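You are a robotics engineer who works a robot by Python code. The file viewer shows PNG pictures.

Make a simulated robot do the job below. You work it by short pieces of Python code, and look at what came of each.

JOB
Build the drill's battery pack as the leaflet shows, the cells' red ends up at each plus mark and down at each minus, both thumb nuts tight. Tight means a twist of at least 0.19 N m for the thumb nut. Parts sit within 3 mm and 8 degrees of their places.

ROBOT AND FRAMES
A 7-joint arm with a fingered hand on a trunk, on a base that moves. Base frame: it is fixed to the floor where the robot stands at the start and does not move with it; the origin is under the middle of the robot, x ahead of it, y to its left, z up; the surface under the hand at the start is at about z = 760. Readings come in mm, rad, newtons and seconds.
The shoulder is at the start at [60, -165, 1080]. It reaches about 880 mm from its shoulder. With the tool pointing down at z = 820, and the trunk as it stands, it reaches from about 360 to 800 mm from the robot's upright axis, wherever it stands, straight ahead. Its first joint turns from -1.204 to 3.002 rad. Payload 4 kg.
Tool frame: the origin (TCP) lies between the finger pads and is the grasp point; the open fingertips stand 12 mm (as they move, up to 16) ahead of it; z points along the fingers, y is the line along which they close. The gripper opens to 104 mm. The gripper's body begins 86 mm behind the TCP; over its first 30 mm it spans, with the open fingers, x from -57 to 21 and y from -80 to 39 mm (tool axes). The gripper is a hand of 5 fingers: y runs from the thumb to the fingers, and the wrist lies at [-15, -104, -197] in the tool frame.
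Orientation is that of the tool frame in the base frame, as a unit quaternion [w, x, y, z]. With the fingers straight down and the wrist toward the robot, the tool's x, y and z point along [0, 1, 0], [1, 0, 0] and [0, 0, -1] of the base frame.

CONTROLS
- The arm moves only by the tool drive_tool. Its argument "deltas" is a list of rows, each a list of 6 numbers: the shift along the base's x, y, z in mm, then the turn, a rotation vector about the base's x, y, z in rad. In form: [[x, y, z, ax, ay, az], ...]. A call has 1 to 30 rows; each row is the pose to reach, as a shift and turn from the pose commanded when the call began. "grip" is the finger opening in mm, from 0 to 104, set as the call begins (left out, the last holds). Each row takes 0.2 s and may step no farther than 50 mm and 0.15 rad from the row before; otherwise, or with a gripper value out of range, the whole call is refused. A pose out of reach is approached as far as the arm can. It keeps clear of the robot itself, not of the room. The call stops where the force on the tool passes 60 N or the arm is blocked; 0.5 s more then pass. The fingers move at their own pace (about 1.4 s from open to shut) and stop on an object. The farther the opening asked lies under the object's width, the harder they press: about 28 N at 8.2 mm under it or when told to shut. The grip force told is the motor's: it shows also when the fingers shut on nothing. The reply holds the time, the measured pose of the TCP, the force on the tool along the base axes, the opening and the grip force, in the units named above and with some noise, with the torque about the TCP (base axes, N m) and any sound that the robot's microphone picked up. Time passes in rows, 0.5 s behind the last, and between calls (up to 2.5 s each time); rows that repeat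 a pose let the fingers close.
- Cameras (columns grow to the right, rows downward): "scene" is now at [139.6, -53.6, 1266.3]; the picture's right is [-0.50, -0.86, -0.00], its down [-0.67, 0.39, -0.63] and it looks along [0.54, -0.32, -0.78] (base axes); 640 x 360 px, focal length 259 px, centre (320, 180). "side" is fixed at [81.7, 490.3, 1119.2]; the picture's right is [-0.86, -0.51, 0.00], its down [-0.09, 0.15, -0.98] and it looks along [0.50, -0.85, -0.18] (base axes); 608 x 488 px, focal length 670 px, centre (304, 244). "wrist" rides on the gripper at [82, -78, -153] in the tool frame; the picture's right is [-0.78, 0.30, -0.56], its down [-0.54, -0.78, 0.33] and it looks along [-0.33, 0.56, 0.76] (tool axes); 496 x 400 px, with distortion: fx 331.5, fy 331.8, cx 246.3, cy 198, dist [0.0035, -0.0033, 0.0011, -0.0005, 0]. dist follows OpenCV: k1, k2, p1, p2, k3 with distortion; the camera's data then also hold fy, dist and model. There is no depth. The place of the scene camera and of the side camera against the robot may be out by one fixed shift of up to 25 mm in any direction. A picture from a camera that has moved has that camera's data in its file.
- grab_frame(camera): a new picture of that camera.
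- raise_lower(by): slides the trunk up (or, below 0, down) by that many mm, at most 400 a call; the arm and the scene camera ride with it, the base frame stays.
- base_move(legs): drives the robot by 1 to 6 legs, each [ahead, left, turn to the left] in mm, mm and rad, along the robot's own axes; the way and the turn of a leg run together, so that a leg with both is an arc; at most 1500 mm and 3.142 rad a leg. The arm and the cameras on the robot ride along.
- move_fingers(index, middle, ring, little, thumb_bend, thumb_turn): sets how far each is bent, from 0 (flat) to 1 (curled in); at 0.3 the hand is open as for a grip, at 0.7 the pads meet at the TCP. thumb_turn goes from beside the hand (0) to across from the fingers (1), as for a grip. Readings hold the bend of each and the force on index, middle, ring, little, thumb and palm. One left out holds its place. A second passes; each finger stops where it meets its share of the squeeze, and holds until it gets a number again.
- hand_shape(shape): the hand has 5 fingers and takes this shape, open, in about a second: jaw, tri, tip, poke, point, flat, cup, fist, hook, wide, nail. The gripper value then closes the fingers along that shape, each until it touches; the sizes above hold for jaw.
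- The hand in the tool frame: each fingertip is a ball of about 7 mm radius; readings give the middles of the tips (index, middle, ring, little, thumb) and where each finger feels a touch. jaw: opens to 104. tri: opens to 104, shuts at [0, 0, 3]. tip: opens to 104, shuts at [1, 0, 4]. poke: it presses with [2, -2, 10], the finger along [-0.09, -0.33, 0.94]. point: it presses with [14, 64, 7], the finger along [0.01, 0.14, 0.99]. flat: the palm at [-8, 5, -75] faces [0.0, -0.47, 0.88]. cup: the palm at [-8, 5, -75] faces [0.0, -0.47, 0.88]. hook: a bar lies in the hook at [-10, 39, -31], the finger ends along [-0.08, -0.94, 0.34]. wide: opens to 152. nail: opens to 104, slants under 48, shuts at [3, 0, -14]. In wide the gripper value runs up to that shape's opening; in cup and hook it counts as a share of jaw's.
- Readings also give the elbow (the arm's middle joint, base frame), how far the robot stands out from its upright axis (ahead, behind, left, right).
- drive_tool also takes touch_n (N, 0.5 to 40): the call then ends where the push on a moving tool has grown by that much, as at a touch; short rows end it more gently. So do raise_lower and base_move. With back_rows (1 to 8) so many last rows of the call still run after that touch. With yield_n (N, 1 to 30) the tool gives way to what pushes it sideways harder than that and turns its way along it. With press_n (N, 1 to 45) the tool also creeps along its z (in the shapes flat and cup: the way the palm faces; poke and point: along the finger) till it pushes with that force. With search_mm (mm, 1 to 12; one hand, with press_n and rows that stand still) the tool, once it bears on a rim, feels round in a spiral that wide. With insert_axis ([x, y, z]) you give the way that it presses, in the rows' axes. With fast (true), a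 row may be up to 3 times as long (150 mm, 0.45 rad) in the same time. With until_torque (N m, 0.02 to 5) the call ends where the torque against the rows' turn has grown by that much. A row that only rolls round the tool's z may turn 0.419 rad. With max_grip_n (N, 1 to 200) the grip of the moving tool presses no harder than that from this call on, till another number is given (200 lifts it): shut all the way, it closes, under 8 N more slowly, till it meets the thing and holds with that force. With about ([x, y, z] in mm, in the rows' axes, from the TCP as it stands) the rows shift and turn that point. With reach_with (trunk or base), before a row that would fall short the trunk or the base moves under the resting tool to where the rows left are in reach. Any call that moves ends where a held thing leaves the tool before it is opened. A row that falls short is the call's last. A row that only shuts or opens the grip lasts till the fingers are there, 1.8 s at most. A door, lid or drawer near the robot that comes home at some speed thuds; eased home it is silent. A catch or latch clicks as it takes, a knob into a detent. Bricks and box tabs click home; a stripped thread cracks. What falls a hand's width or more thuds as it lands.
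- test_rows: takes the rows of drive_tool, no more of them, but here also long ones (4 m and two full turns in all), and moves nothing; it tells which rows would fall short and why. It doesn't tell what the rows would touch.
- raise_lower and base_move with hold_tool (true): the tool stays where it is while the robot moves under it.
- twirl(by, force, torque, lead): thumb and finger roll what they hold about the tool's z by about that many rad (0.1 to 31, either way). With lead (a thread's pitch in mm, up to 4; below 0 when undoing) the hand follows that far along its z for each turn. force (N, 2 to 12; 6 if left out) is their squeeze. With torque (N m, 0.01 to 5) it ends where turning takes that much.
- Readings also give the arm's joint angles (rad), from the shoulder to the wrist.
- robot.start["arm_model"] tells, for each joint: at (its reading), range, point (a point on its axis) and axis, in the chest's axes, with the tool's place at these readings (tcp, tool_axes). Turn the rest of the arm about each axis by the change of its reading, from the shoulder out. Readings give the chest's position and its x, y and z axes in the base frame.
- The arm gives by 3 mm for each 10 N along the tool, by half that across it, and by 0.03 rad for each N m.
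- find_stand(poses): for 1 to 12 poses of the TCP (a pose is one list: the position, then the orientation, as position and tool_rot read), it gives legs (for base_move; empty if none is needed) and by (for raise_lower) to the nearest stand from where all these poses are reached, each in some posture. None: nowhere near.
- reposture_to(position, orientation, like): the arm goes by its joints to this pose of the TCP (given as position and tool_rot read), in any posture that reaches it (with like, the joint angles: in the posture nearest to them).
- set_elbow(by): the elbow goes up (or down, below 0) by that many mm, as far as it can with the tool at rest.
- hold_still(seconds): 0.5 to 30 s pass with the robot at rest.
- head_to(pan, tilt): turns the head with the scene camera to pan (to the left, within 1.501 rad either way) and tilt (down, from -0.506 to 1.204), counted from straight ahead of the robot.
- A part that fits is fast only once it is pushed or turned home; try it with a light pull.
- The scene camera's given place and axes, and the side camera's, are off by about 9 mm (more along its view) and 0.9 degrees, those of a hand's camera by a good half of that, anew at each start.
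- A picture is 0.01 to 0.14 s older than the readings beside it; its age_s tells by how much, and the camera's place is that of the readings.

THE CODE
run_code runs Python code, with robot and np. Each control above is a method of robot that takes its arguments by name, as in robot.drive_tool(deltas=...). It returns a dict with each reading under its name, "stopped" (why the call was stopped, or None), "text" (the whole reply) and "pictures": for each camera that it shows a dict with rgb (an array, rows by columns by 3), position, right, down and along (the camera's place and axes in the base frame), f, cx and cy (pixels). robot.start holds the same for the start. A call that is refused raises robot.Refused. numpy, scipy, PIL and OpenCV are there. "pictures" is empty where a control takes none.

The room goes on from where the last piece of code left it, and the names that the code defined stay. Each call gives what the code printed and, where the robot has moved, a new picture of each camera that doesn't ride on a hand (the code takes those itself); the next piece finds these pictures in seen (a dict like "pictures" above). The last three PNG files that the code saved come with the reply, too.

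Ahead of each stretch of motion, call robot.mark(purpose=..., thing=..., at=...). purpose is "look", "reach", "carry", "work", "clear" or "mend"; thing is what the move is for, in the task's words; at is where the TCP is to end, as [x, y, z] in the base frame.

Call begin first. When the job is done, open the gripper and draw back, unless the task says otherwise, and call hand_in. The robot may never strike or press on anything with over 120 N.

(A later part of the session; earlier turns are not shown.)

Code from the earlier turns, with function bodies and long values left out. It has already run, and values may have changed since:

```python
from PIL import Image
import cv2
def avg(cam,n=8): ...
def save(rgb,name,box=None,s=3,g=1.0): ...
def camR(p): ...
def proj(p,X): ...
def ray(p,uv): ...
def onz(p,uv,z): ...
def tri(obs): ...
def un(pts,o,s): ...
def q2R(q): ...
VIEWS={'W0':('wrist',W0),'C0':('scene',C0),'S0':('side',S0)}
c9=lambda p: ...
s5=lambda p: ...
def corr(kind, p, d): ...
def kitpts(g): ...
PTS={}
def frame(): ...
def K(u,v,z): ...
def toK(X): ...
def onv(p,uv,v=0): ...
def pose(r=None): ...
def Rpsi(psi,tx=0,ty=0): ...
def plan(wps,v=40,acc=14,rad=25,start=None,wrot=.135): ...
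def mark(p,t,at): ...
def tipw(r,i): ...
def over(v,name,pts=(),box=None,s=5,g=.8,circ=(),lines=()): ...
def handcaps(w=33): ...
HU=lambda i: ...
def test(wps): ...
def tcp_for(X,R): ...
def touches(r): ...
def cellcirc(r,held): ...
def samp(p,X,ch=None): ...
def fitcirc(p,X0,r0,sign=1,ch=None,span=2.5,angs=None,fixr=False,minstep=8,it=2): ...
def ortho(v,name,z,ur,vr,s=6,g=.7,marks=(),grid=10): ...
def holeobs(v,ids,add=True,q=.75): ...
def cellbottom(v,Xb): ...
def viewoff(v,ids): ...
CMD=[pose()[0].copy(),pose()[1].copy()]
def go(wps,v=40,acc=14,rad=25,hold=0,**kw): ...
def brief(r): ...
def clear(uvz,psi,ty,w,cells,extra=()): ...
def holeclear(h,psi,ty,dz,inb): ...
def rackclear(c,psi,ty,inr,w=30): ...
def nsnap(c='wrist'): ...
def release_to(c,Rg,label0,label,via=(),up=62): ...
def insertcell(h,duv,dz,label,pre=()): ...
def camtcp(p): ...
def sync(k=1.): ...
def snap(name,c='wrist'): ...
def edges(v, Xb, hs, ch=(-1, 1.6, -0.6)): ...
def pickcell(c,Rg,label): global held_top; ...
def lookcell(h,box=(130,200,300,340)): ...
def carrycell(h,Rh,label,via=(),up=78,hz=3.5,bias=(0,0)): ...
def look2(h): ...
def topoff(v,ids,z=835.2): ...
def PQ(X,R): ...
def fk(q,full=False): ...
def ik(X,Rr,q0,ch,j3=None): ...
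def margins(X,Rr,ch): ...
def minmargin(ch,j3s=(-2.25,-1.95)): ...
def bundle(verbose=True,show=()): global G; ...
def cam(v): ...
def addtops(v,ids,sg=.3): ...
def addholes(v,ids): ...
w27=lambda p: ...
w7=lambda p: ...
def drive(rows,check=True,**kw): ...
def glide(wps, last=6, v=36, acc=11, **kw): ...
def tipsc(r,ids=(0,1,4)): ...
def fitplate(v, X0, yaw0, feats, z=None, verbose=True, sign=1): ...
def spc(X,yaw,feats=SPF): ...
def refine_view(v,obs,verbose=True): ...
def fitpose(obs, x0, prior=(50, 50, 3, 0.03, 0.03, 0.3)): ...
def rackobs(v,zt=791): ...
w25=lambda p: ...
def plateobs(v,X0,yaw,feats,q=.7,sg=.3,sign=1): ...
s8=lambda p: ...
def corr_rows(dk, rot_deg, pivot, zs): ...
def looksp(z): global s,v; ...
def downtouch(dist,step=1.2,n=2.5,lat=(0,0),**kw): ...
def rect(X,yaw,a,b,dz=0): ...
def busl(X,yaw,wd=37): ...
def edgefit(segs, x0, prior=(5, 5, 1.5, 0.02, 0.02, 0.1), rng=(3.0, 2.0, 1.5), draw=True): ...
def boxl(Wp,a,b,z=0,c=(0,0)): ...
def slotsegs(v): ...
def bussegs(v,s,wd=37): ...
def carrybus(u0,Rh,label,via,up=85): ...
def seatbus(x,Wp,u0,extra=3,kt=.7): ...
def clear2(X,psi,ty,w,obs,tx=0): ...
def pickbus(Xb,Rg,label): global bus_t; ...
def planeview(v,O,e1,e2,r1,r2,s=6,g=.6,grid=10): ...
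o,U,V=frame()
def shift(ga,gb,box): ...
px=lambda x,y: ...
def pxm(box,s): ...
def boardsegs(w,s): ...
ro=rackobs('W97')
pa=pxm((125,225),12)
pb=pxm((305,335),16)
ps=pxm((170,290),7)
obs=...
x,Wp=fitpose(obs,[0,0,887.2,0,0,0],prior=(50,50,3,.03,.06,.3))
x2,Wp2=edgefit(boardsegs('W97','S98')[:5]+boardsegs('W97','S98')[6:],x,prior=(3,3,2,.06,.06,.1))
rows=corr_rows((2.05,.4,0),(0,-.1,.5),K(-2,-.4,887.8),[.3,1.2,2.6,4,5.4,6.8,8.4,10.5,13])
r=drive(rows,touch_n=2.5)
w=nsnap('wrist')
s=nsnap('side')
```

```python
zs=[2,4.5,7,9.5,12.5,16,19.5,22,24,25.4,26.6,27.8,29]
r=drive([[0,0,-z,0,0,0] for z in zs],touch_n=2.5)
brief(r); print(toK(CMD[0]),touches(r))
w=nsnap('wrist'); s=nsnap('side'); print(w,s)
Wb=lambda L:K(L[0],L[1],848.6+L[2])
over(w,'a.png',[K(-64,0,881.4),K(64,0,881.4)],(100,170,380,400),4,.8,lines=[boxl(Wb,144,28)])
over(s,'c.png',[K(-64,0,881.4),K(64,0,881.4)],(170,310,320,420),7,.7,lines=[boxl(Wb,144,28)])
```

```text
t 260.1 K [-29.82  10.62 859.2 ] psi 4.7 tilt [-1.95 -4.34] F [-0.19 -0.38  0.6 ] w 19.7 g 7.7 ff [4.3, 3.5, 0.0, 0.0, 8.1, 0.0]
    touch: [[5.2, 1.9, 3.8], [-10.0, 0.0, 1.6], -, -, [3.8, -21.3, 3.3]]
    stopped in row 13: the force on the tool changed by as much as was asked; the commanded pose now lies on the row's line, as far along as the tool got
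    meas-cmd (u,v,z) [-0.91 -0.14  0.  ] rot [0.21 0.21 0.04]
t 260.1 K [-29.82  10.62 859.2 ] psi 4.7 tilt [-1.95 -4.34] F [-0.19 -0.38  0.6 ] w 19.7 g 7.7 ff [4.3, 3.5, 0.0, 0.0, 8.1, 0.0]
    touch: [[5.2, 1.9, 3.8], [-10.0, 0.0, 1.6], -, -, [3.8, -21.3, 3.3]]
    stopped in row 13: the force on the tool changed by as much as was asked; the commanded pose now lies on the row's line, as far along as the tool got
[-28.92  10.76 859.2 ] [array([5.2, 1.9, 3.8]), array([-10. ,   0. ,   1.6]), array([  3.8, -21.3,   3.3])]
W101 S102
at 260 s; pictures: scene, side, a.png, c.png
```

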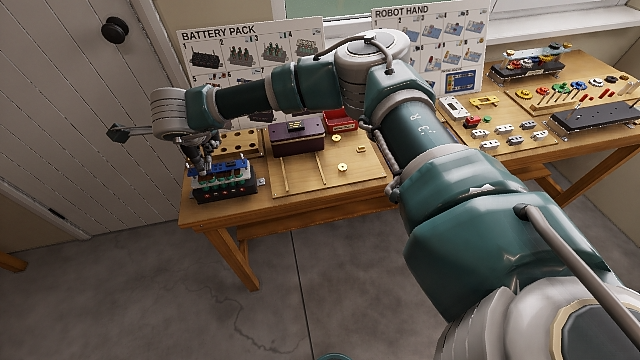

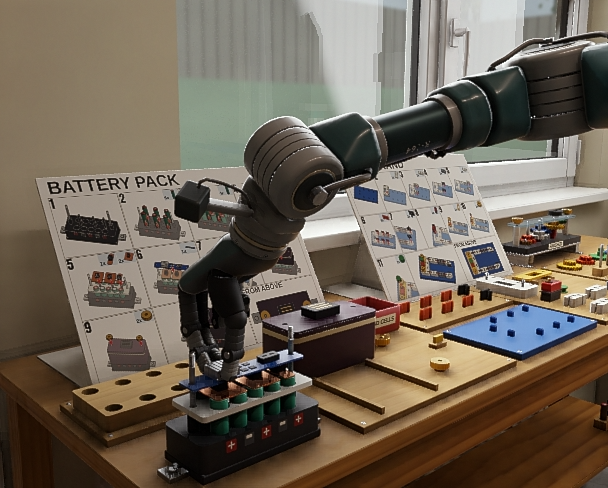

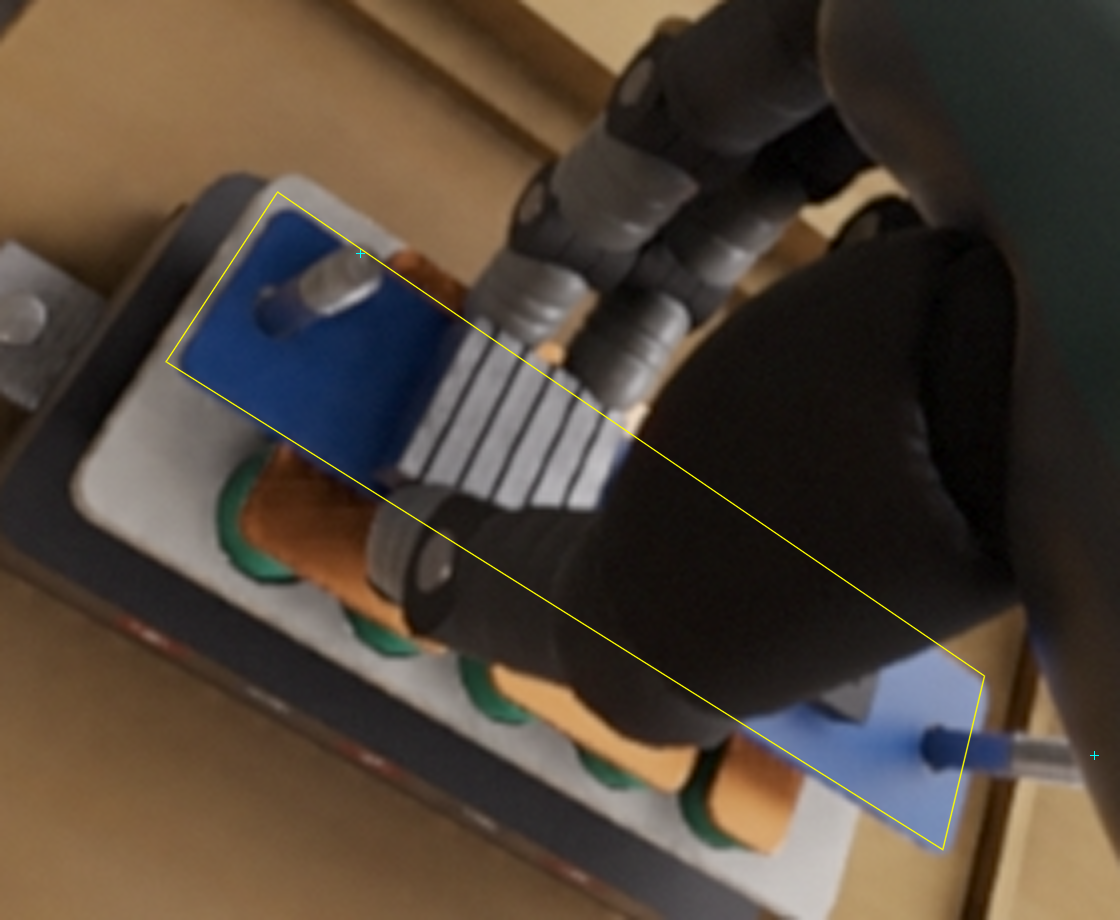

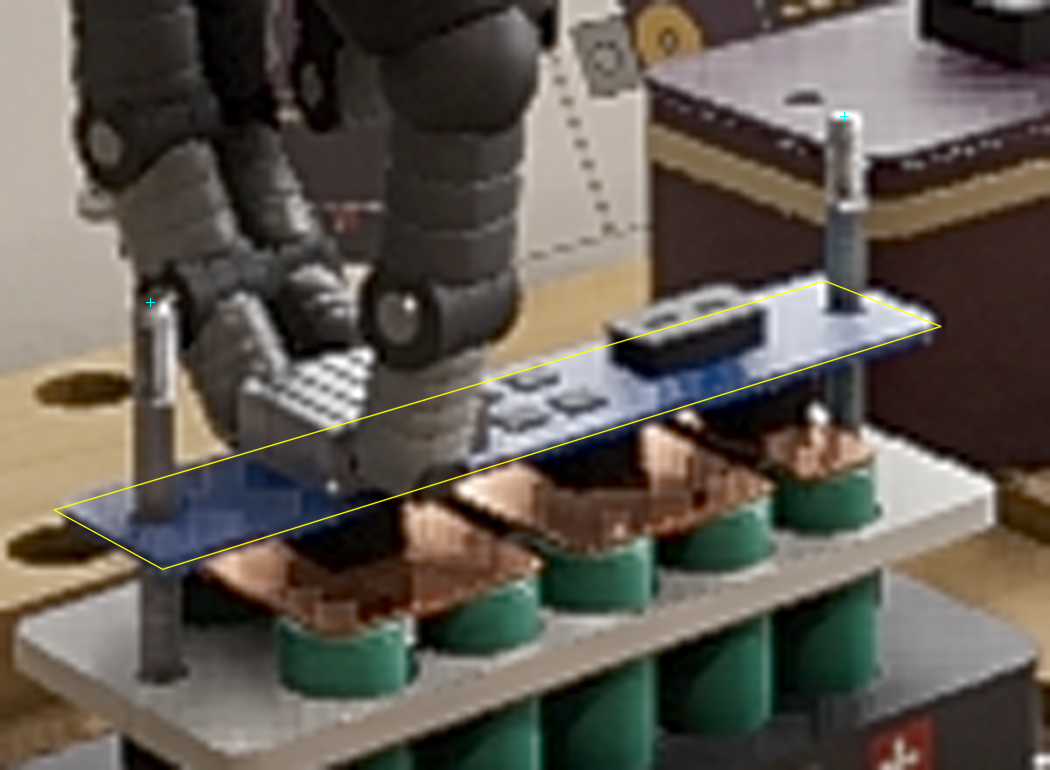

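```python
X1=K(62,12,912); mark('clear','circuit board',X1)
r=drive([[0,0,0,0,0,0]],grip=52); print(r['fingertips'],touches(r))
r=go([(CMD[0]+[0,0,48],None,25),(X1,Rpsi(0))],v=34,acc=10)
LAST=robot.hand_shape(shape='tip'); brief(LAST)
w=nsnap('wrist'); s=nsnap('side'); print(w,s)
over(w,'a.png',[K(-64,0,881.4),K(64,0,881.4)],(0,150,330,400),3,.8,lines=[boxl(Wb,144,28)])
over(s,'c.png',[K(-64,0,881.4),K(64,0,881.4)],(170,310,320,420),7,.7,lines=[boxl(Wb,144,28)])
```

```text
t 262.3 K [-29.47  10.83 858.6 ] psi 4.7 tilt [-1.98 -4.19] F [-0.29 -0.09 -0.2 ] w 52.5 g 0.1 ff [0.0, 0.0, 0.1, 0.1, 0.1, 0.1]
    mean force: [0.11, 0.07, 0.22]
    meas-cmd (u,v,z) [-0.56  0.07 -0.6 ] rot [0.2  0.05 0.04]
[[8.2, 33.0, 3.9], [-9.3, 32.6, 4.0], [-25.1, -6.7, -55.6], [-36.1, -7.4, -61.6], [-0.9, -34.9, 2.8]] []
t 264.2 K [ 59.78  13.63 910.7 ] psi -0.1 tilt [-0.25  0.04] F [ 0.69 -0.2   0.8 ] w 52.5 g 0.2 ff [0.0, 0.0, 0.0, 0.1, 0.0, 0.0]
    meas-cmd (u,v,z) [-2.22  1.63 -1.3 ] rot [ 0.23 -0.12 -0.08]
t 265.1 K [ 59.47  13.63 910.7 ] psi -0.1 tilt [-0.23 -0.12] F [0.48 0.47 0.2 ] w 103.9 g 0.0 ff [0.0, 0.0, 0.1, 0.0, 0.0, 0.0]
W103 S104
at 265 s; pictures: scene, side, a.png, c.png
```

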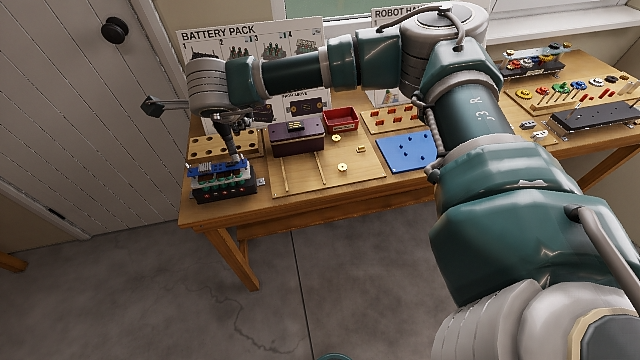

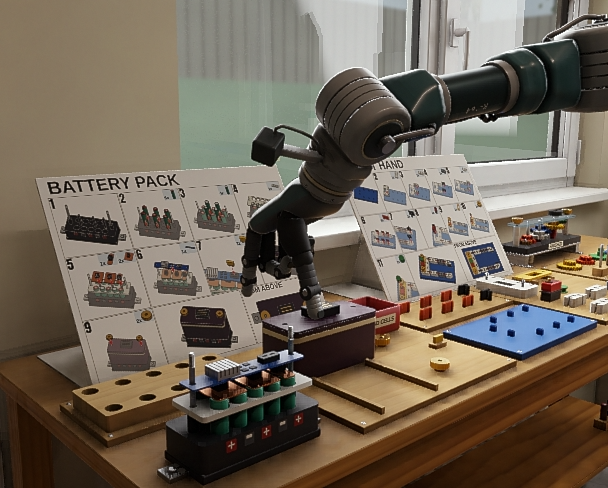

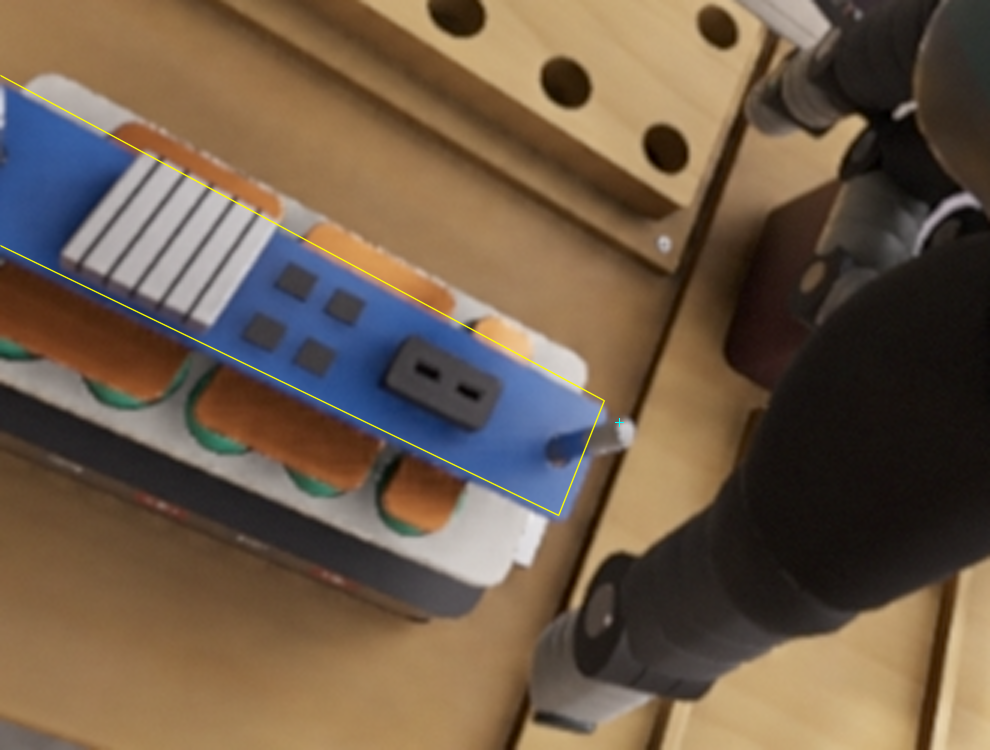

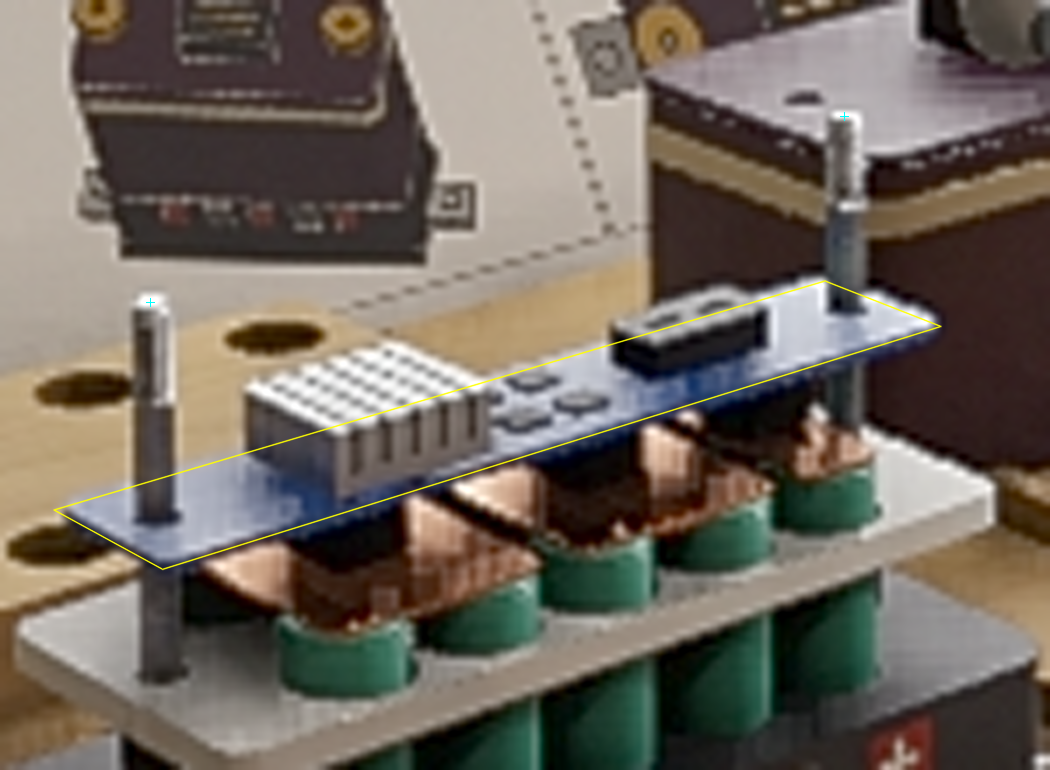

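```python
over('W103','a.png',[],(115,245,225,320),9,.6)
over('S104','b.png',[],(245,338,300,372),18,.6)
ro=rackobs('W103'); print(ro)
```

```text
[('k0', array([104.75,  61.62]), 0.35), ('k1', array([142.4 ,  88.74]), 0.35), ('k2', array([177.09, 113.88]), 0.35), ('k5', array([68.87, 98.68]), 0.35), ('k6', array([112.23, 127.19]), 0.35), ('k7', array([151.97, 153.28]), 0.35), ('k8', array([188.21, 177.08]), 0.35), ('k9', array([221.62, 199.05]), 0.35)]
at 265 s; pictures: a.png, b.png
```

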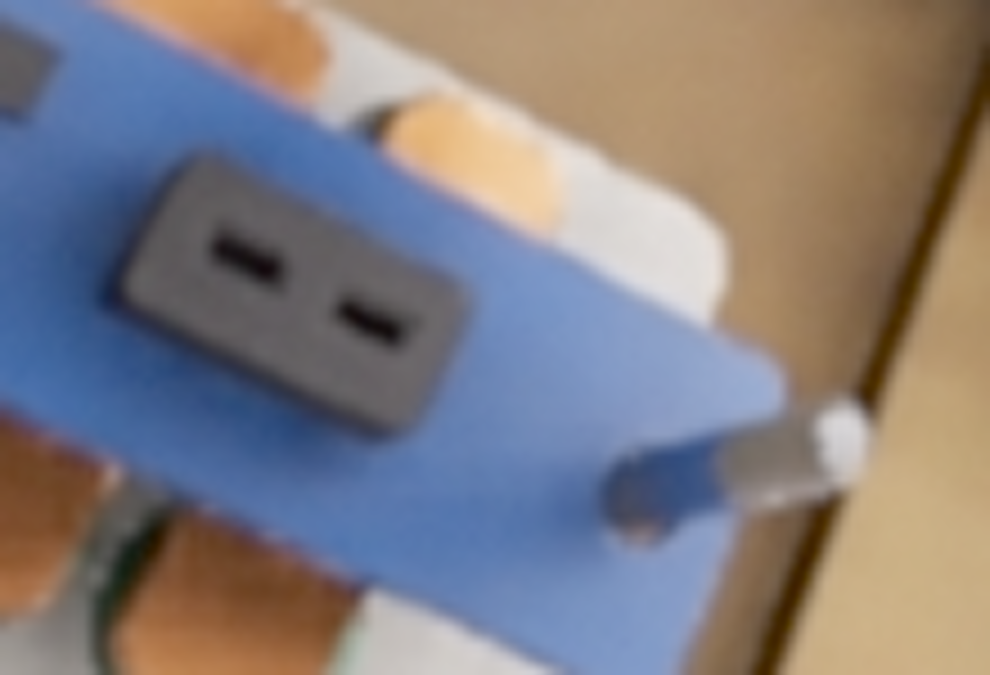

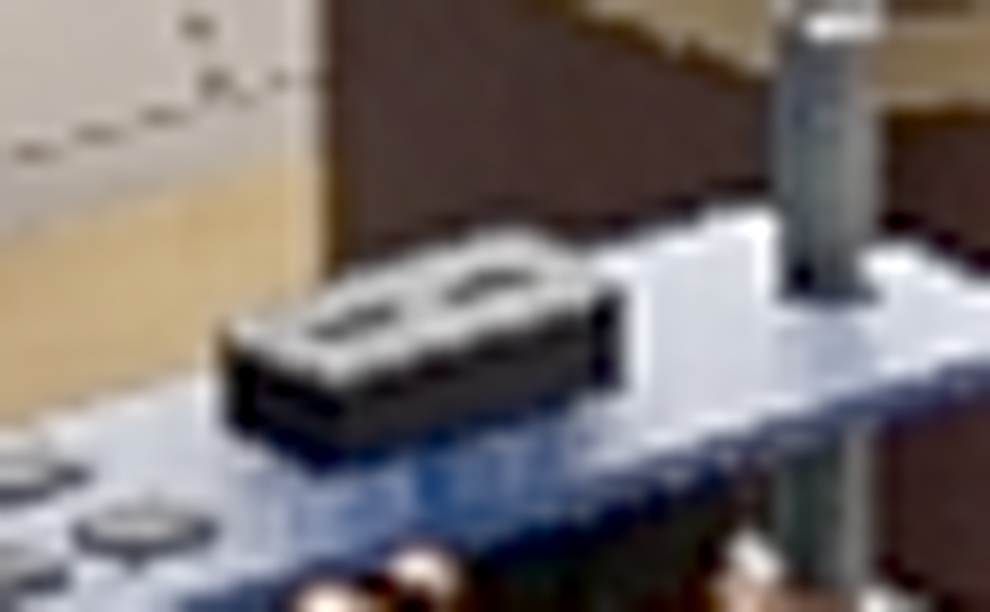

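```python
pa=pxm((115,245),9); pb=pxm((245,338),18)
refine_view('W103',ro+[('studR',pa(843,436),.3),(K(64,0,848.8),pa(641,497),.6)])
for a,b in [((248,257),(357,322)),((372,322),(487,284))]:
    X,e=tri([(cam('W103'),pa(*a)),(cam('S104'),pb(*b))]); print(toK(X),e)
ortho('W103','a.png',854.5,(10,75),(-20,20),14,g=.6,grid=5)
# views of the fuse
Xf=PTS['fuse']; L=[]
for v in VIEWS:
    p=cam(v); uv=proj(p,Xf)[0]; d=np.linalg.norm(Xf-p['position']); h,w_=np.asarray(p['rgb']).shape[:2]
    if 10<uv[0]<w_-10 and 10<uv[1]<h-10 and (Xf-p['position'])@p['along']>0: L.append((d/p['f'],v,uv))
L.sort(key=lambda t:t[0]); print([(round(a,2),v) for a,v,_ in L[:14]])
ims=[]
for a,v,uv in L[:12]:
    im=np.asarray(cam(v)['rgb']); r_=int(22/a); x,y=map(int,uv); 
    c=cv2.getRectSubPix(im,(2*r_,2*r_),(float(uv[0]),float(uv[1]+r_*.2))); c=cv2.resize(c,(300,300),interpolation=cv2.INTER_CUBIC); cv2.putText(c,v,(3,14),0,.5,(0,255,255),1); ims.append(c)
Image.fromarray(np.vstack([np.hstack(ims[i:i+4]) for i in (0,4,8)])).save('b.png')
```

```text
W103 view shift [-1.7   0.65 -0.38] rot [0.08 0.04 0.01] res [0.7 0.3 0.3 0.2 0.3 0.1 0.3 0.4 0.8 1.4]
[ 27.16  -0.31 856.55] [0.06762287098741582, 0.03995477251500106]
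[ 37.21  -0.34 856.51] [0.022293998794028644, 0.013218870304618756]
[(np.float64(0.71), 'W76'), (np.float64(0.75), 'W70'), (np.float64(0.93), 'W64'), (np.float64(1.0), 'W62'), (np.float64(1.02), 'W54'), (np.float64(1.02), 'W52'), (np.float64(1.37), 'W50'), (np.float64(1.38), 'W48'), (np.float64(1.38), 'W51'), (np.float64(1.49), 'W24'), (np.float64(1.5), 'W28'), (np.float64(1.54), 'W103'), (np.float64(1.55), 'S1'), (np.float64(1.55), 'S2')]
at 265 s; pictures: a.png, b.png
```

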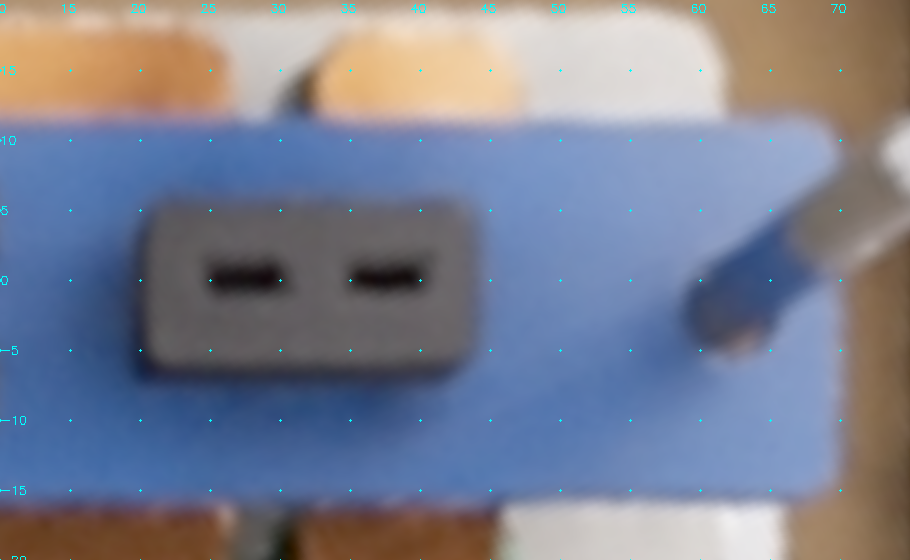

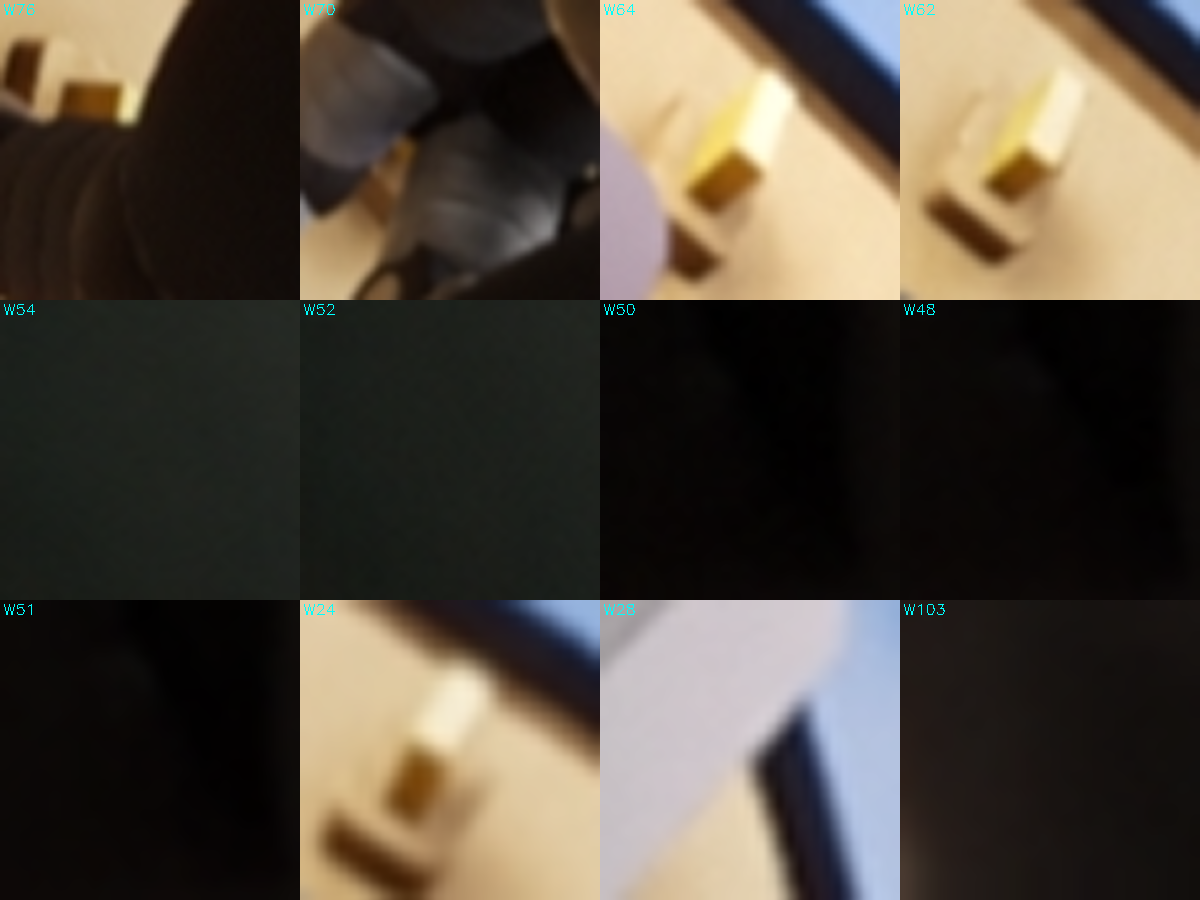

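```python
R0=Rpsi(0); Xg=tcp_for(K(396.1,45.2,783.2),R0); Xh=Xg+[0,0,22]
mark('reach','blade fuse',Xg)
r=glide([(K(230,25,905),R0,90),(K(385,44,850),R0,40),(Xh,R0)],last=5,v=44,acc=14,grip=32,max_grip_n=14)
print(r['fingertips'])
w=nsnap('wrist'); s=nsnap('side'); print(w,s)
Wf=lambda L:K(396.1+L[0],45.2+L[1],786.2+L[2])
over(w,'a.png',[],(150,210,310,350),6,.9,lines=[boxl(Wf,18,5)],circ=tipsc(r,(0,4)))
over(s,'c.png',[],(405,300,475,360),14,.8,lines=[boxl(Wf,18,5)])
```

```text
t 268.5 K [395.65  46.41 808.6 ] psi -0.1 tilt [-0.23 -0.12] F [-0.95 -0.3  -0.5 ] w 31.7 g 0.1 ff [0.0, 0.0, 0.1, 0.0, 0.1, 0.0]
    meas-cmd (u,v,z) [-0.75  0.61 -0.1 ] rot [ 0.25  0.04 -0.08]
[[-0.6, 22.6, 3.7], [-8.6, -4.1, -47.5], [-24.7, -6.1, -55.3], [-36.0, -8.8, -60.3], [0.3, -24.3, 2.7]]
W105 S106
at 269 s; pictures: scene, side, a.png, c.png
```

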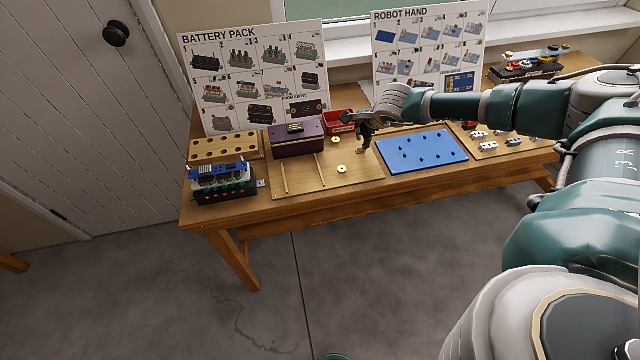

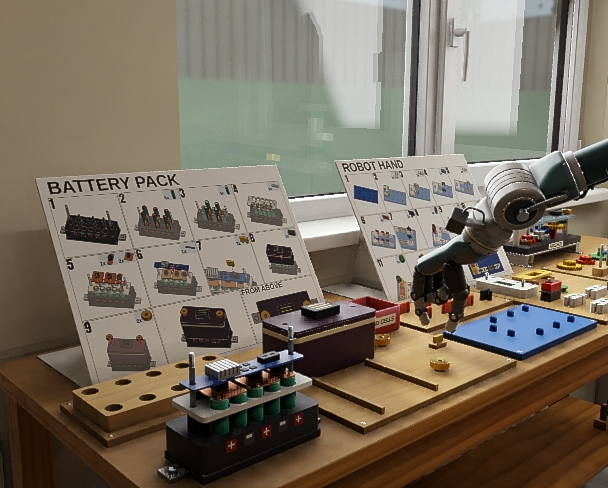

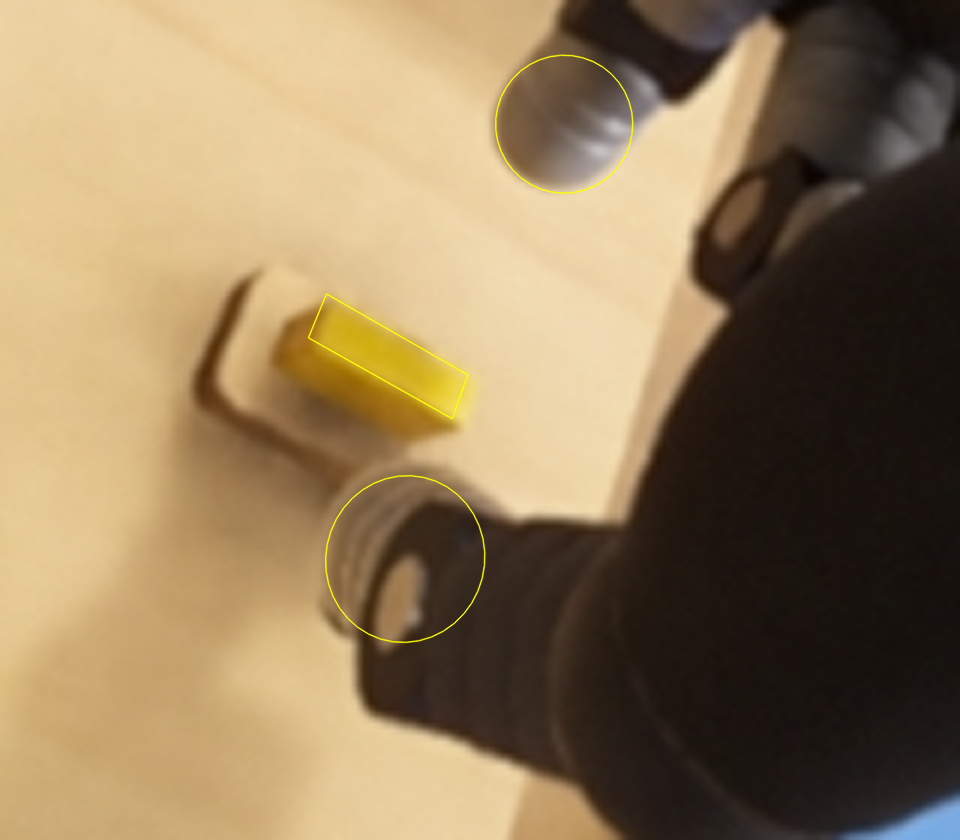

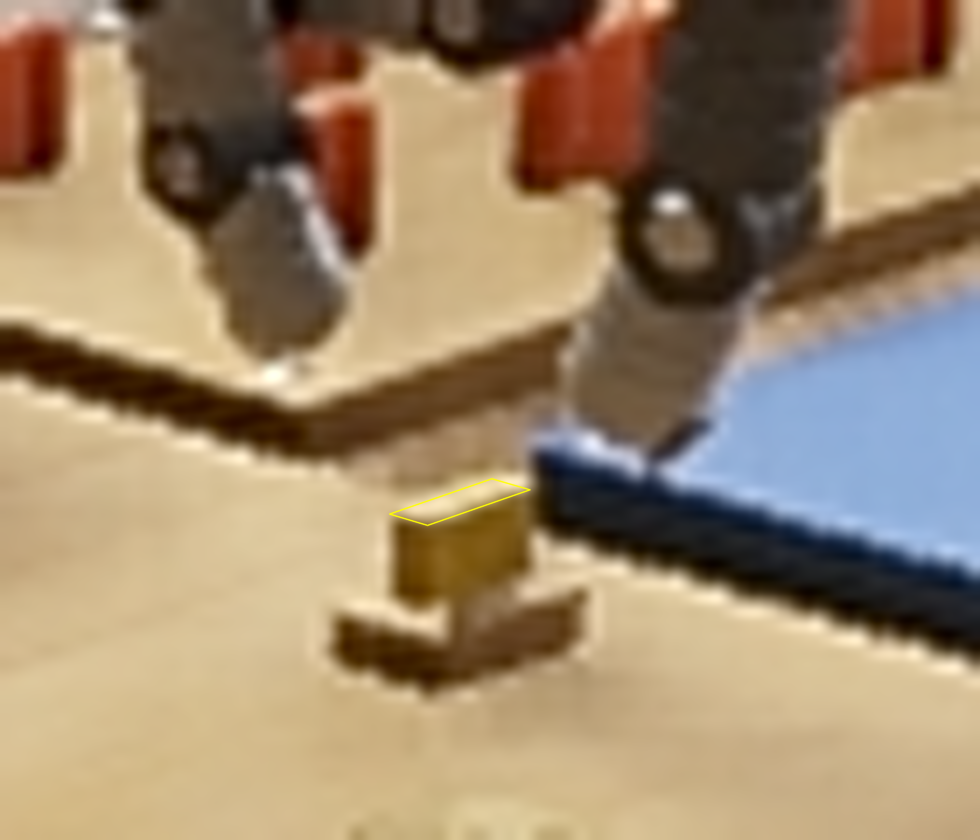

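```python
a=ortho('W105',None,786.3,(376,416),(28,62),14,g=1.6,grid=5); b=ortho('W105',None,776,(376,416),(28,62),14,g=1.6,grid=5)
Image.fromarray(np.hstack([a,b])).save('a.png')
Wh=lambda L:K(396.1+L[0],45.2+L[1],L[2])
over('S106','c.png',[],(422,328,455,355),28,1.2,lines=[boxl(Wh,18,5,786.3),boxl(Wh,18,5,776.3),boxl(Wh,24,16,775.8),boxl(Wh,24,16,769.8)])
over('W105','b.png',[],(175,245,240,300),14,1.4,lines=[boxl(Wh,18,5,786.3),boxl(Wh,18,5,776.3),boxl(Wh,24,16,775.8),boxl(Wh,24,16,769.8)])
```

```text
at 269 s; pictures: a.png, c.png, b.png
```

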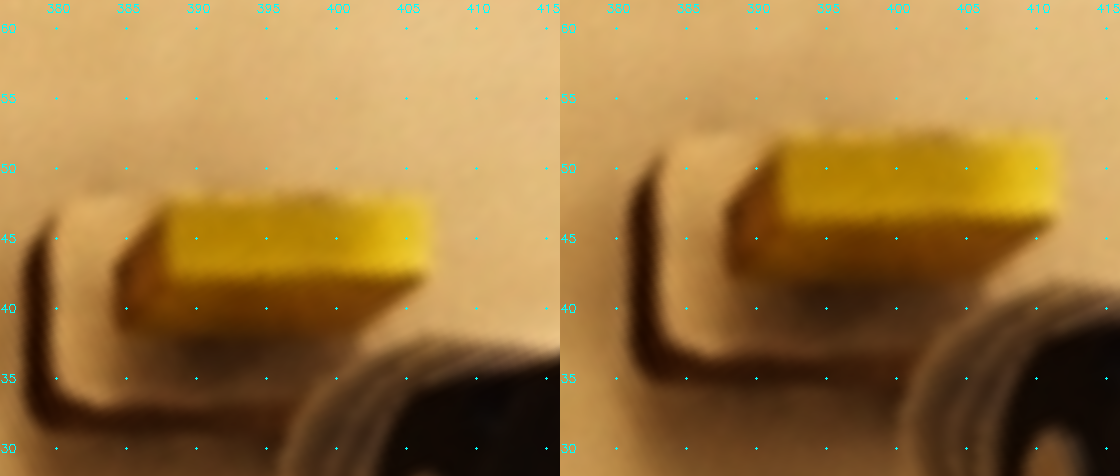

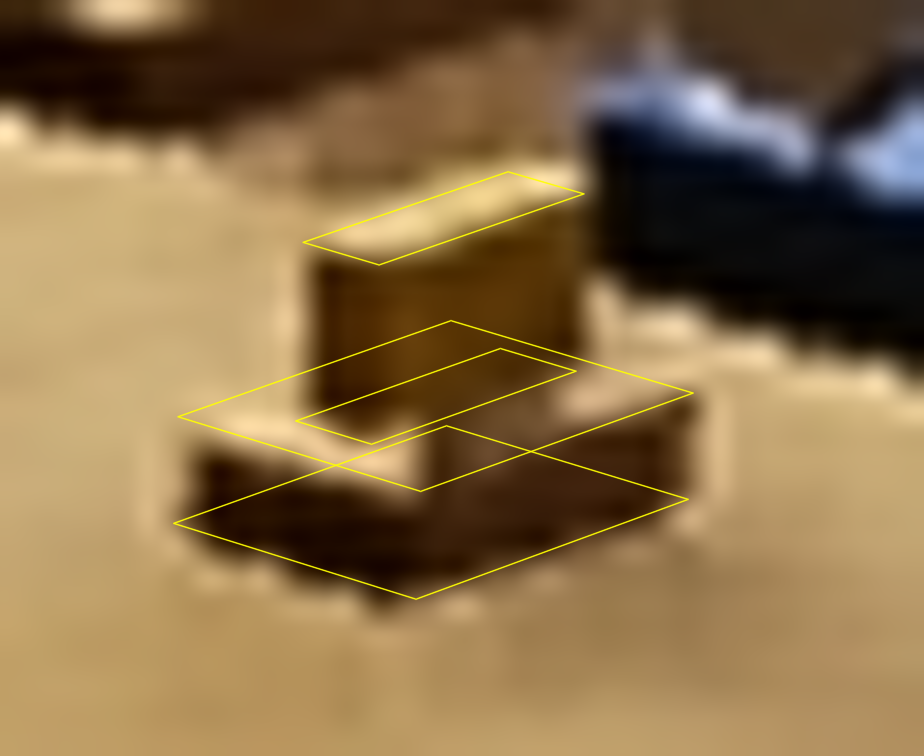

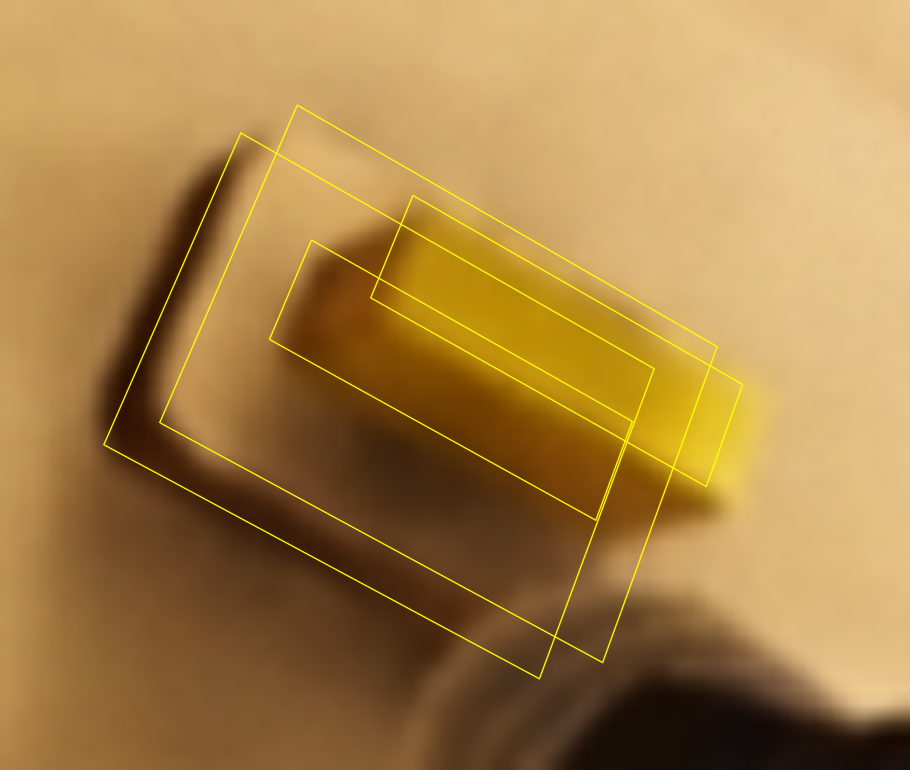

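```python
d=U*1.5-V*.6; dz=CMD[0][2]-787.5
r=drive([np.r_[d*min(1,f*2)-[0,0,dz*f],0,0,0] for f in(.15,.42,.7,.88,.97,1)])
r=drive([[0]*6],grip=0,max_grip_n=14)
print(r['fingertips'],touches(r))
w=nsnap('wrist'); s=nsnap('side'); print(w,s)
over(w,'a.png',[],(170,210,310,330),7,.9,circ=tipsc(r,(0,4)))
over(s,'c.png',[],(405,305,475,365),14,.8,lines=[boxl(Wf,18,5)])
```

```text
t 269.9 K [395.8  45.3 786.2] psi -0.1 tilt [-0.23 -0.12] F [-0.13  0.06  0.  ] w 31.7 g 0.1 ff [0.0, 0.1, 0.0, 0.1, 0.0, 0.0]
    meas-cmd (u,v,z) [-2.1  0.1 -1.3] rot [ 0.25  0.04 -0.08]
t 272.1 K [395.77  45.71 786.4 ] psi -0.1 tilt [-0.25  0.04] F [0.48 2.78 0.6 ] w 2.6 g 14.0 ff [14.5, 0.0, 0.0, 0.0, 11.7, 0.0]
    mean force: [0.81, -0.45, 0.29]
    touch: [[1.2, 1.2, 5.1], -, -, -, [-0.1, -4.0, 1.6]]
    meas-cmd (u,v,z) [-2.13  0.51 -1.1 ] rot [ 0.23 -0.12 -0.08]
[[0.6, 5.9, 3.5], [-9.6, -3.6, -52.8], [-24.8, -6.8, -60.9], [-35.6, -7.3, -65.8], [0.6, -8.6, 2.8]] [array([1.2, 1.2, 5.1]), array([-0.1, -4. ,  1.6])]
W107 S108
at 272 s; pictures: scene, side, a.png, c.png
```

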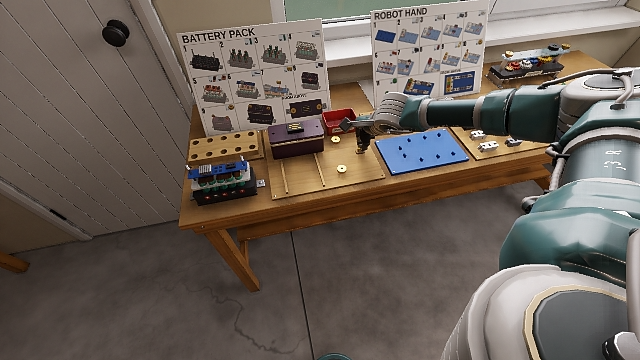

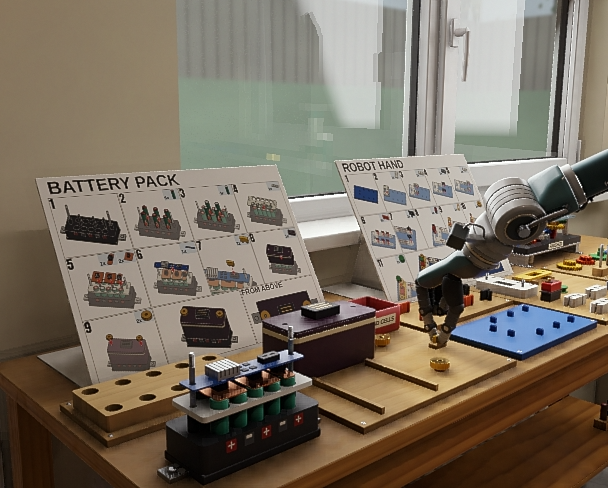

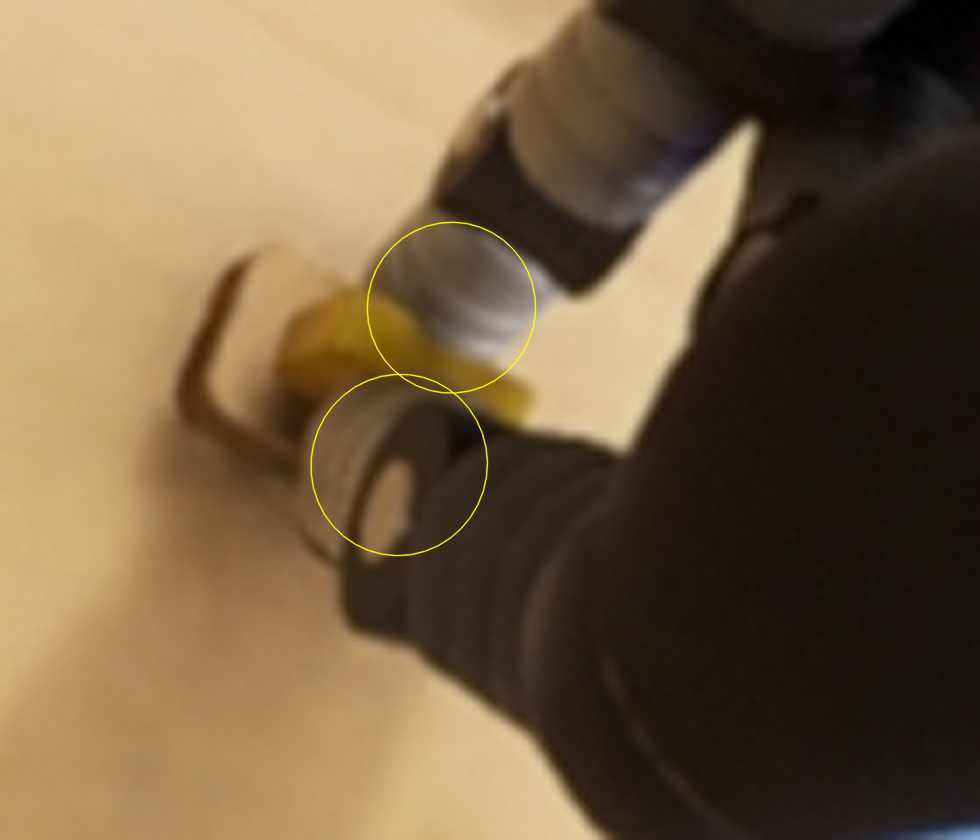

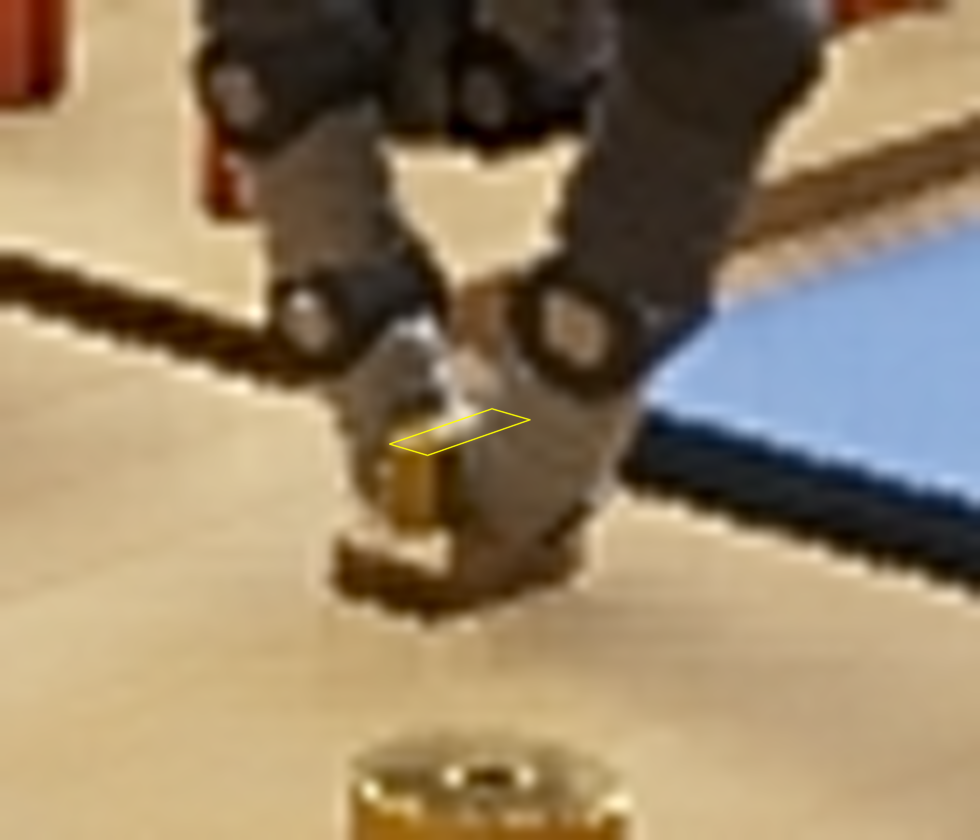

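```python
off=CMD[0]-K(396.3,45.0,786.3)
Xh=K(32.2,-.3,881)+off*[1,1,0]; print(toK(Xh))
mark('carry','blade fuse',Xh-[0,0,12])
P0=CMD[0].copy()
rows=[[0,0,z,0,0,0] for z in(1.5,5,11)]
w_=plan([(P0+[0,0,70],R0,45),(K(150,10,915),R0,70),(Xh+[0,0,32],R0,14),(Xh+[0,0,5],R0)],v=42,acc=13,start=(P0+[0,0,11],CMD[1]))
rows+=[x+[0,0,11,0,0,0] for x in w_]; rows+=[rows[-1]-[0,0,5*f,0,0,0] for f in(.42,.75,.95,1)]
for x in rows: print(toK(P0+np.array(x)[:3]),end='')
r=drive(rows); print(touches(r))
w=nsnap('wrist'); s=nsnap('side'); print(w,s)
over(w,'a.png',[],(130,210,310,350),6,.9)
over(s,'c.png',[],(240,310,305,370),15,.7)
```

```text
[ 33.8  -0.1 881. ]
[397.9  45.2 789. ][397.9  45.2 792.5][397.9  45.2 798.5][397.9   45.2  807.55][396.02  44.93 829.37][377.37  42.28 857.74][338.58  36.78 871.26][298.28  31.06 880.61][257.99  25.33 889.95][217.69  19.61 899.3 ][177.17  14.07 907.72][136.01   9.24 912.7 ][ 94.48   5.18 914.02][ 58.43   2.04 913.42][ 35.24   0.02 906.48][ 33.8   -0.1  891.17][ 33.8  -0.1 886. ][ 33.8  -0.1 883.9][ 33.8   -0.1  882.25][ 33.8   -0.1  881.25][ 33.8  -0.1 881. ]t 276.4 K [ 33.61   0.89 879.2 ] psi -0.1 tilt [-0.23 -0.12] F [0.64 0.31 0.4 ] w 2.9 g 13.8 ff [12.7, 0.0, 0.0, 0.1, 12.7, 0.0]
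    touch: [[0.8, 2.2, 4.1], -, -, -, [1.1, -3.5, 1.5]]
    meas-cmd (u,v,z) [-0.19  0.99 -1.8 ] rot [ 0.25  0.04 -0.08]
[array([0.8, 2.2, 4.1]), array([ 1.1, -3.5,  1.5])]
W109 S110
at 276 s; pictures: scene, side, a.png, c.png
```

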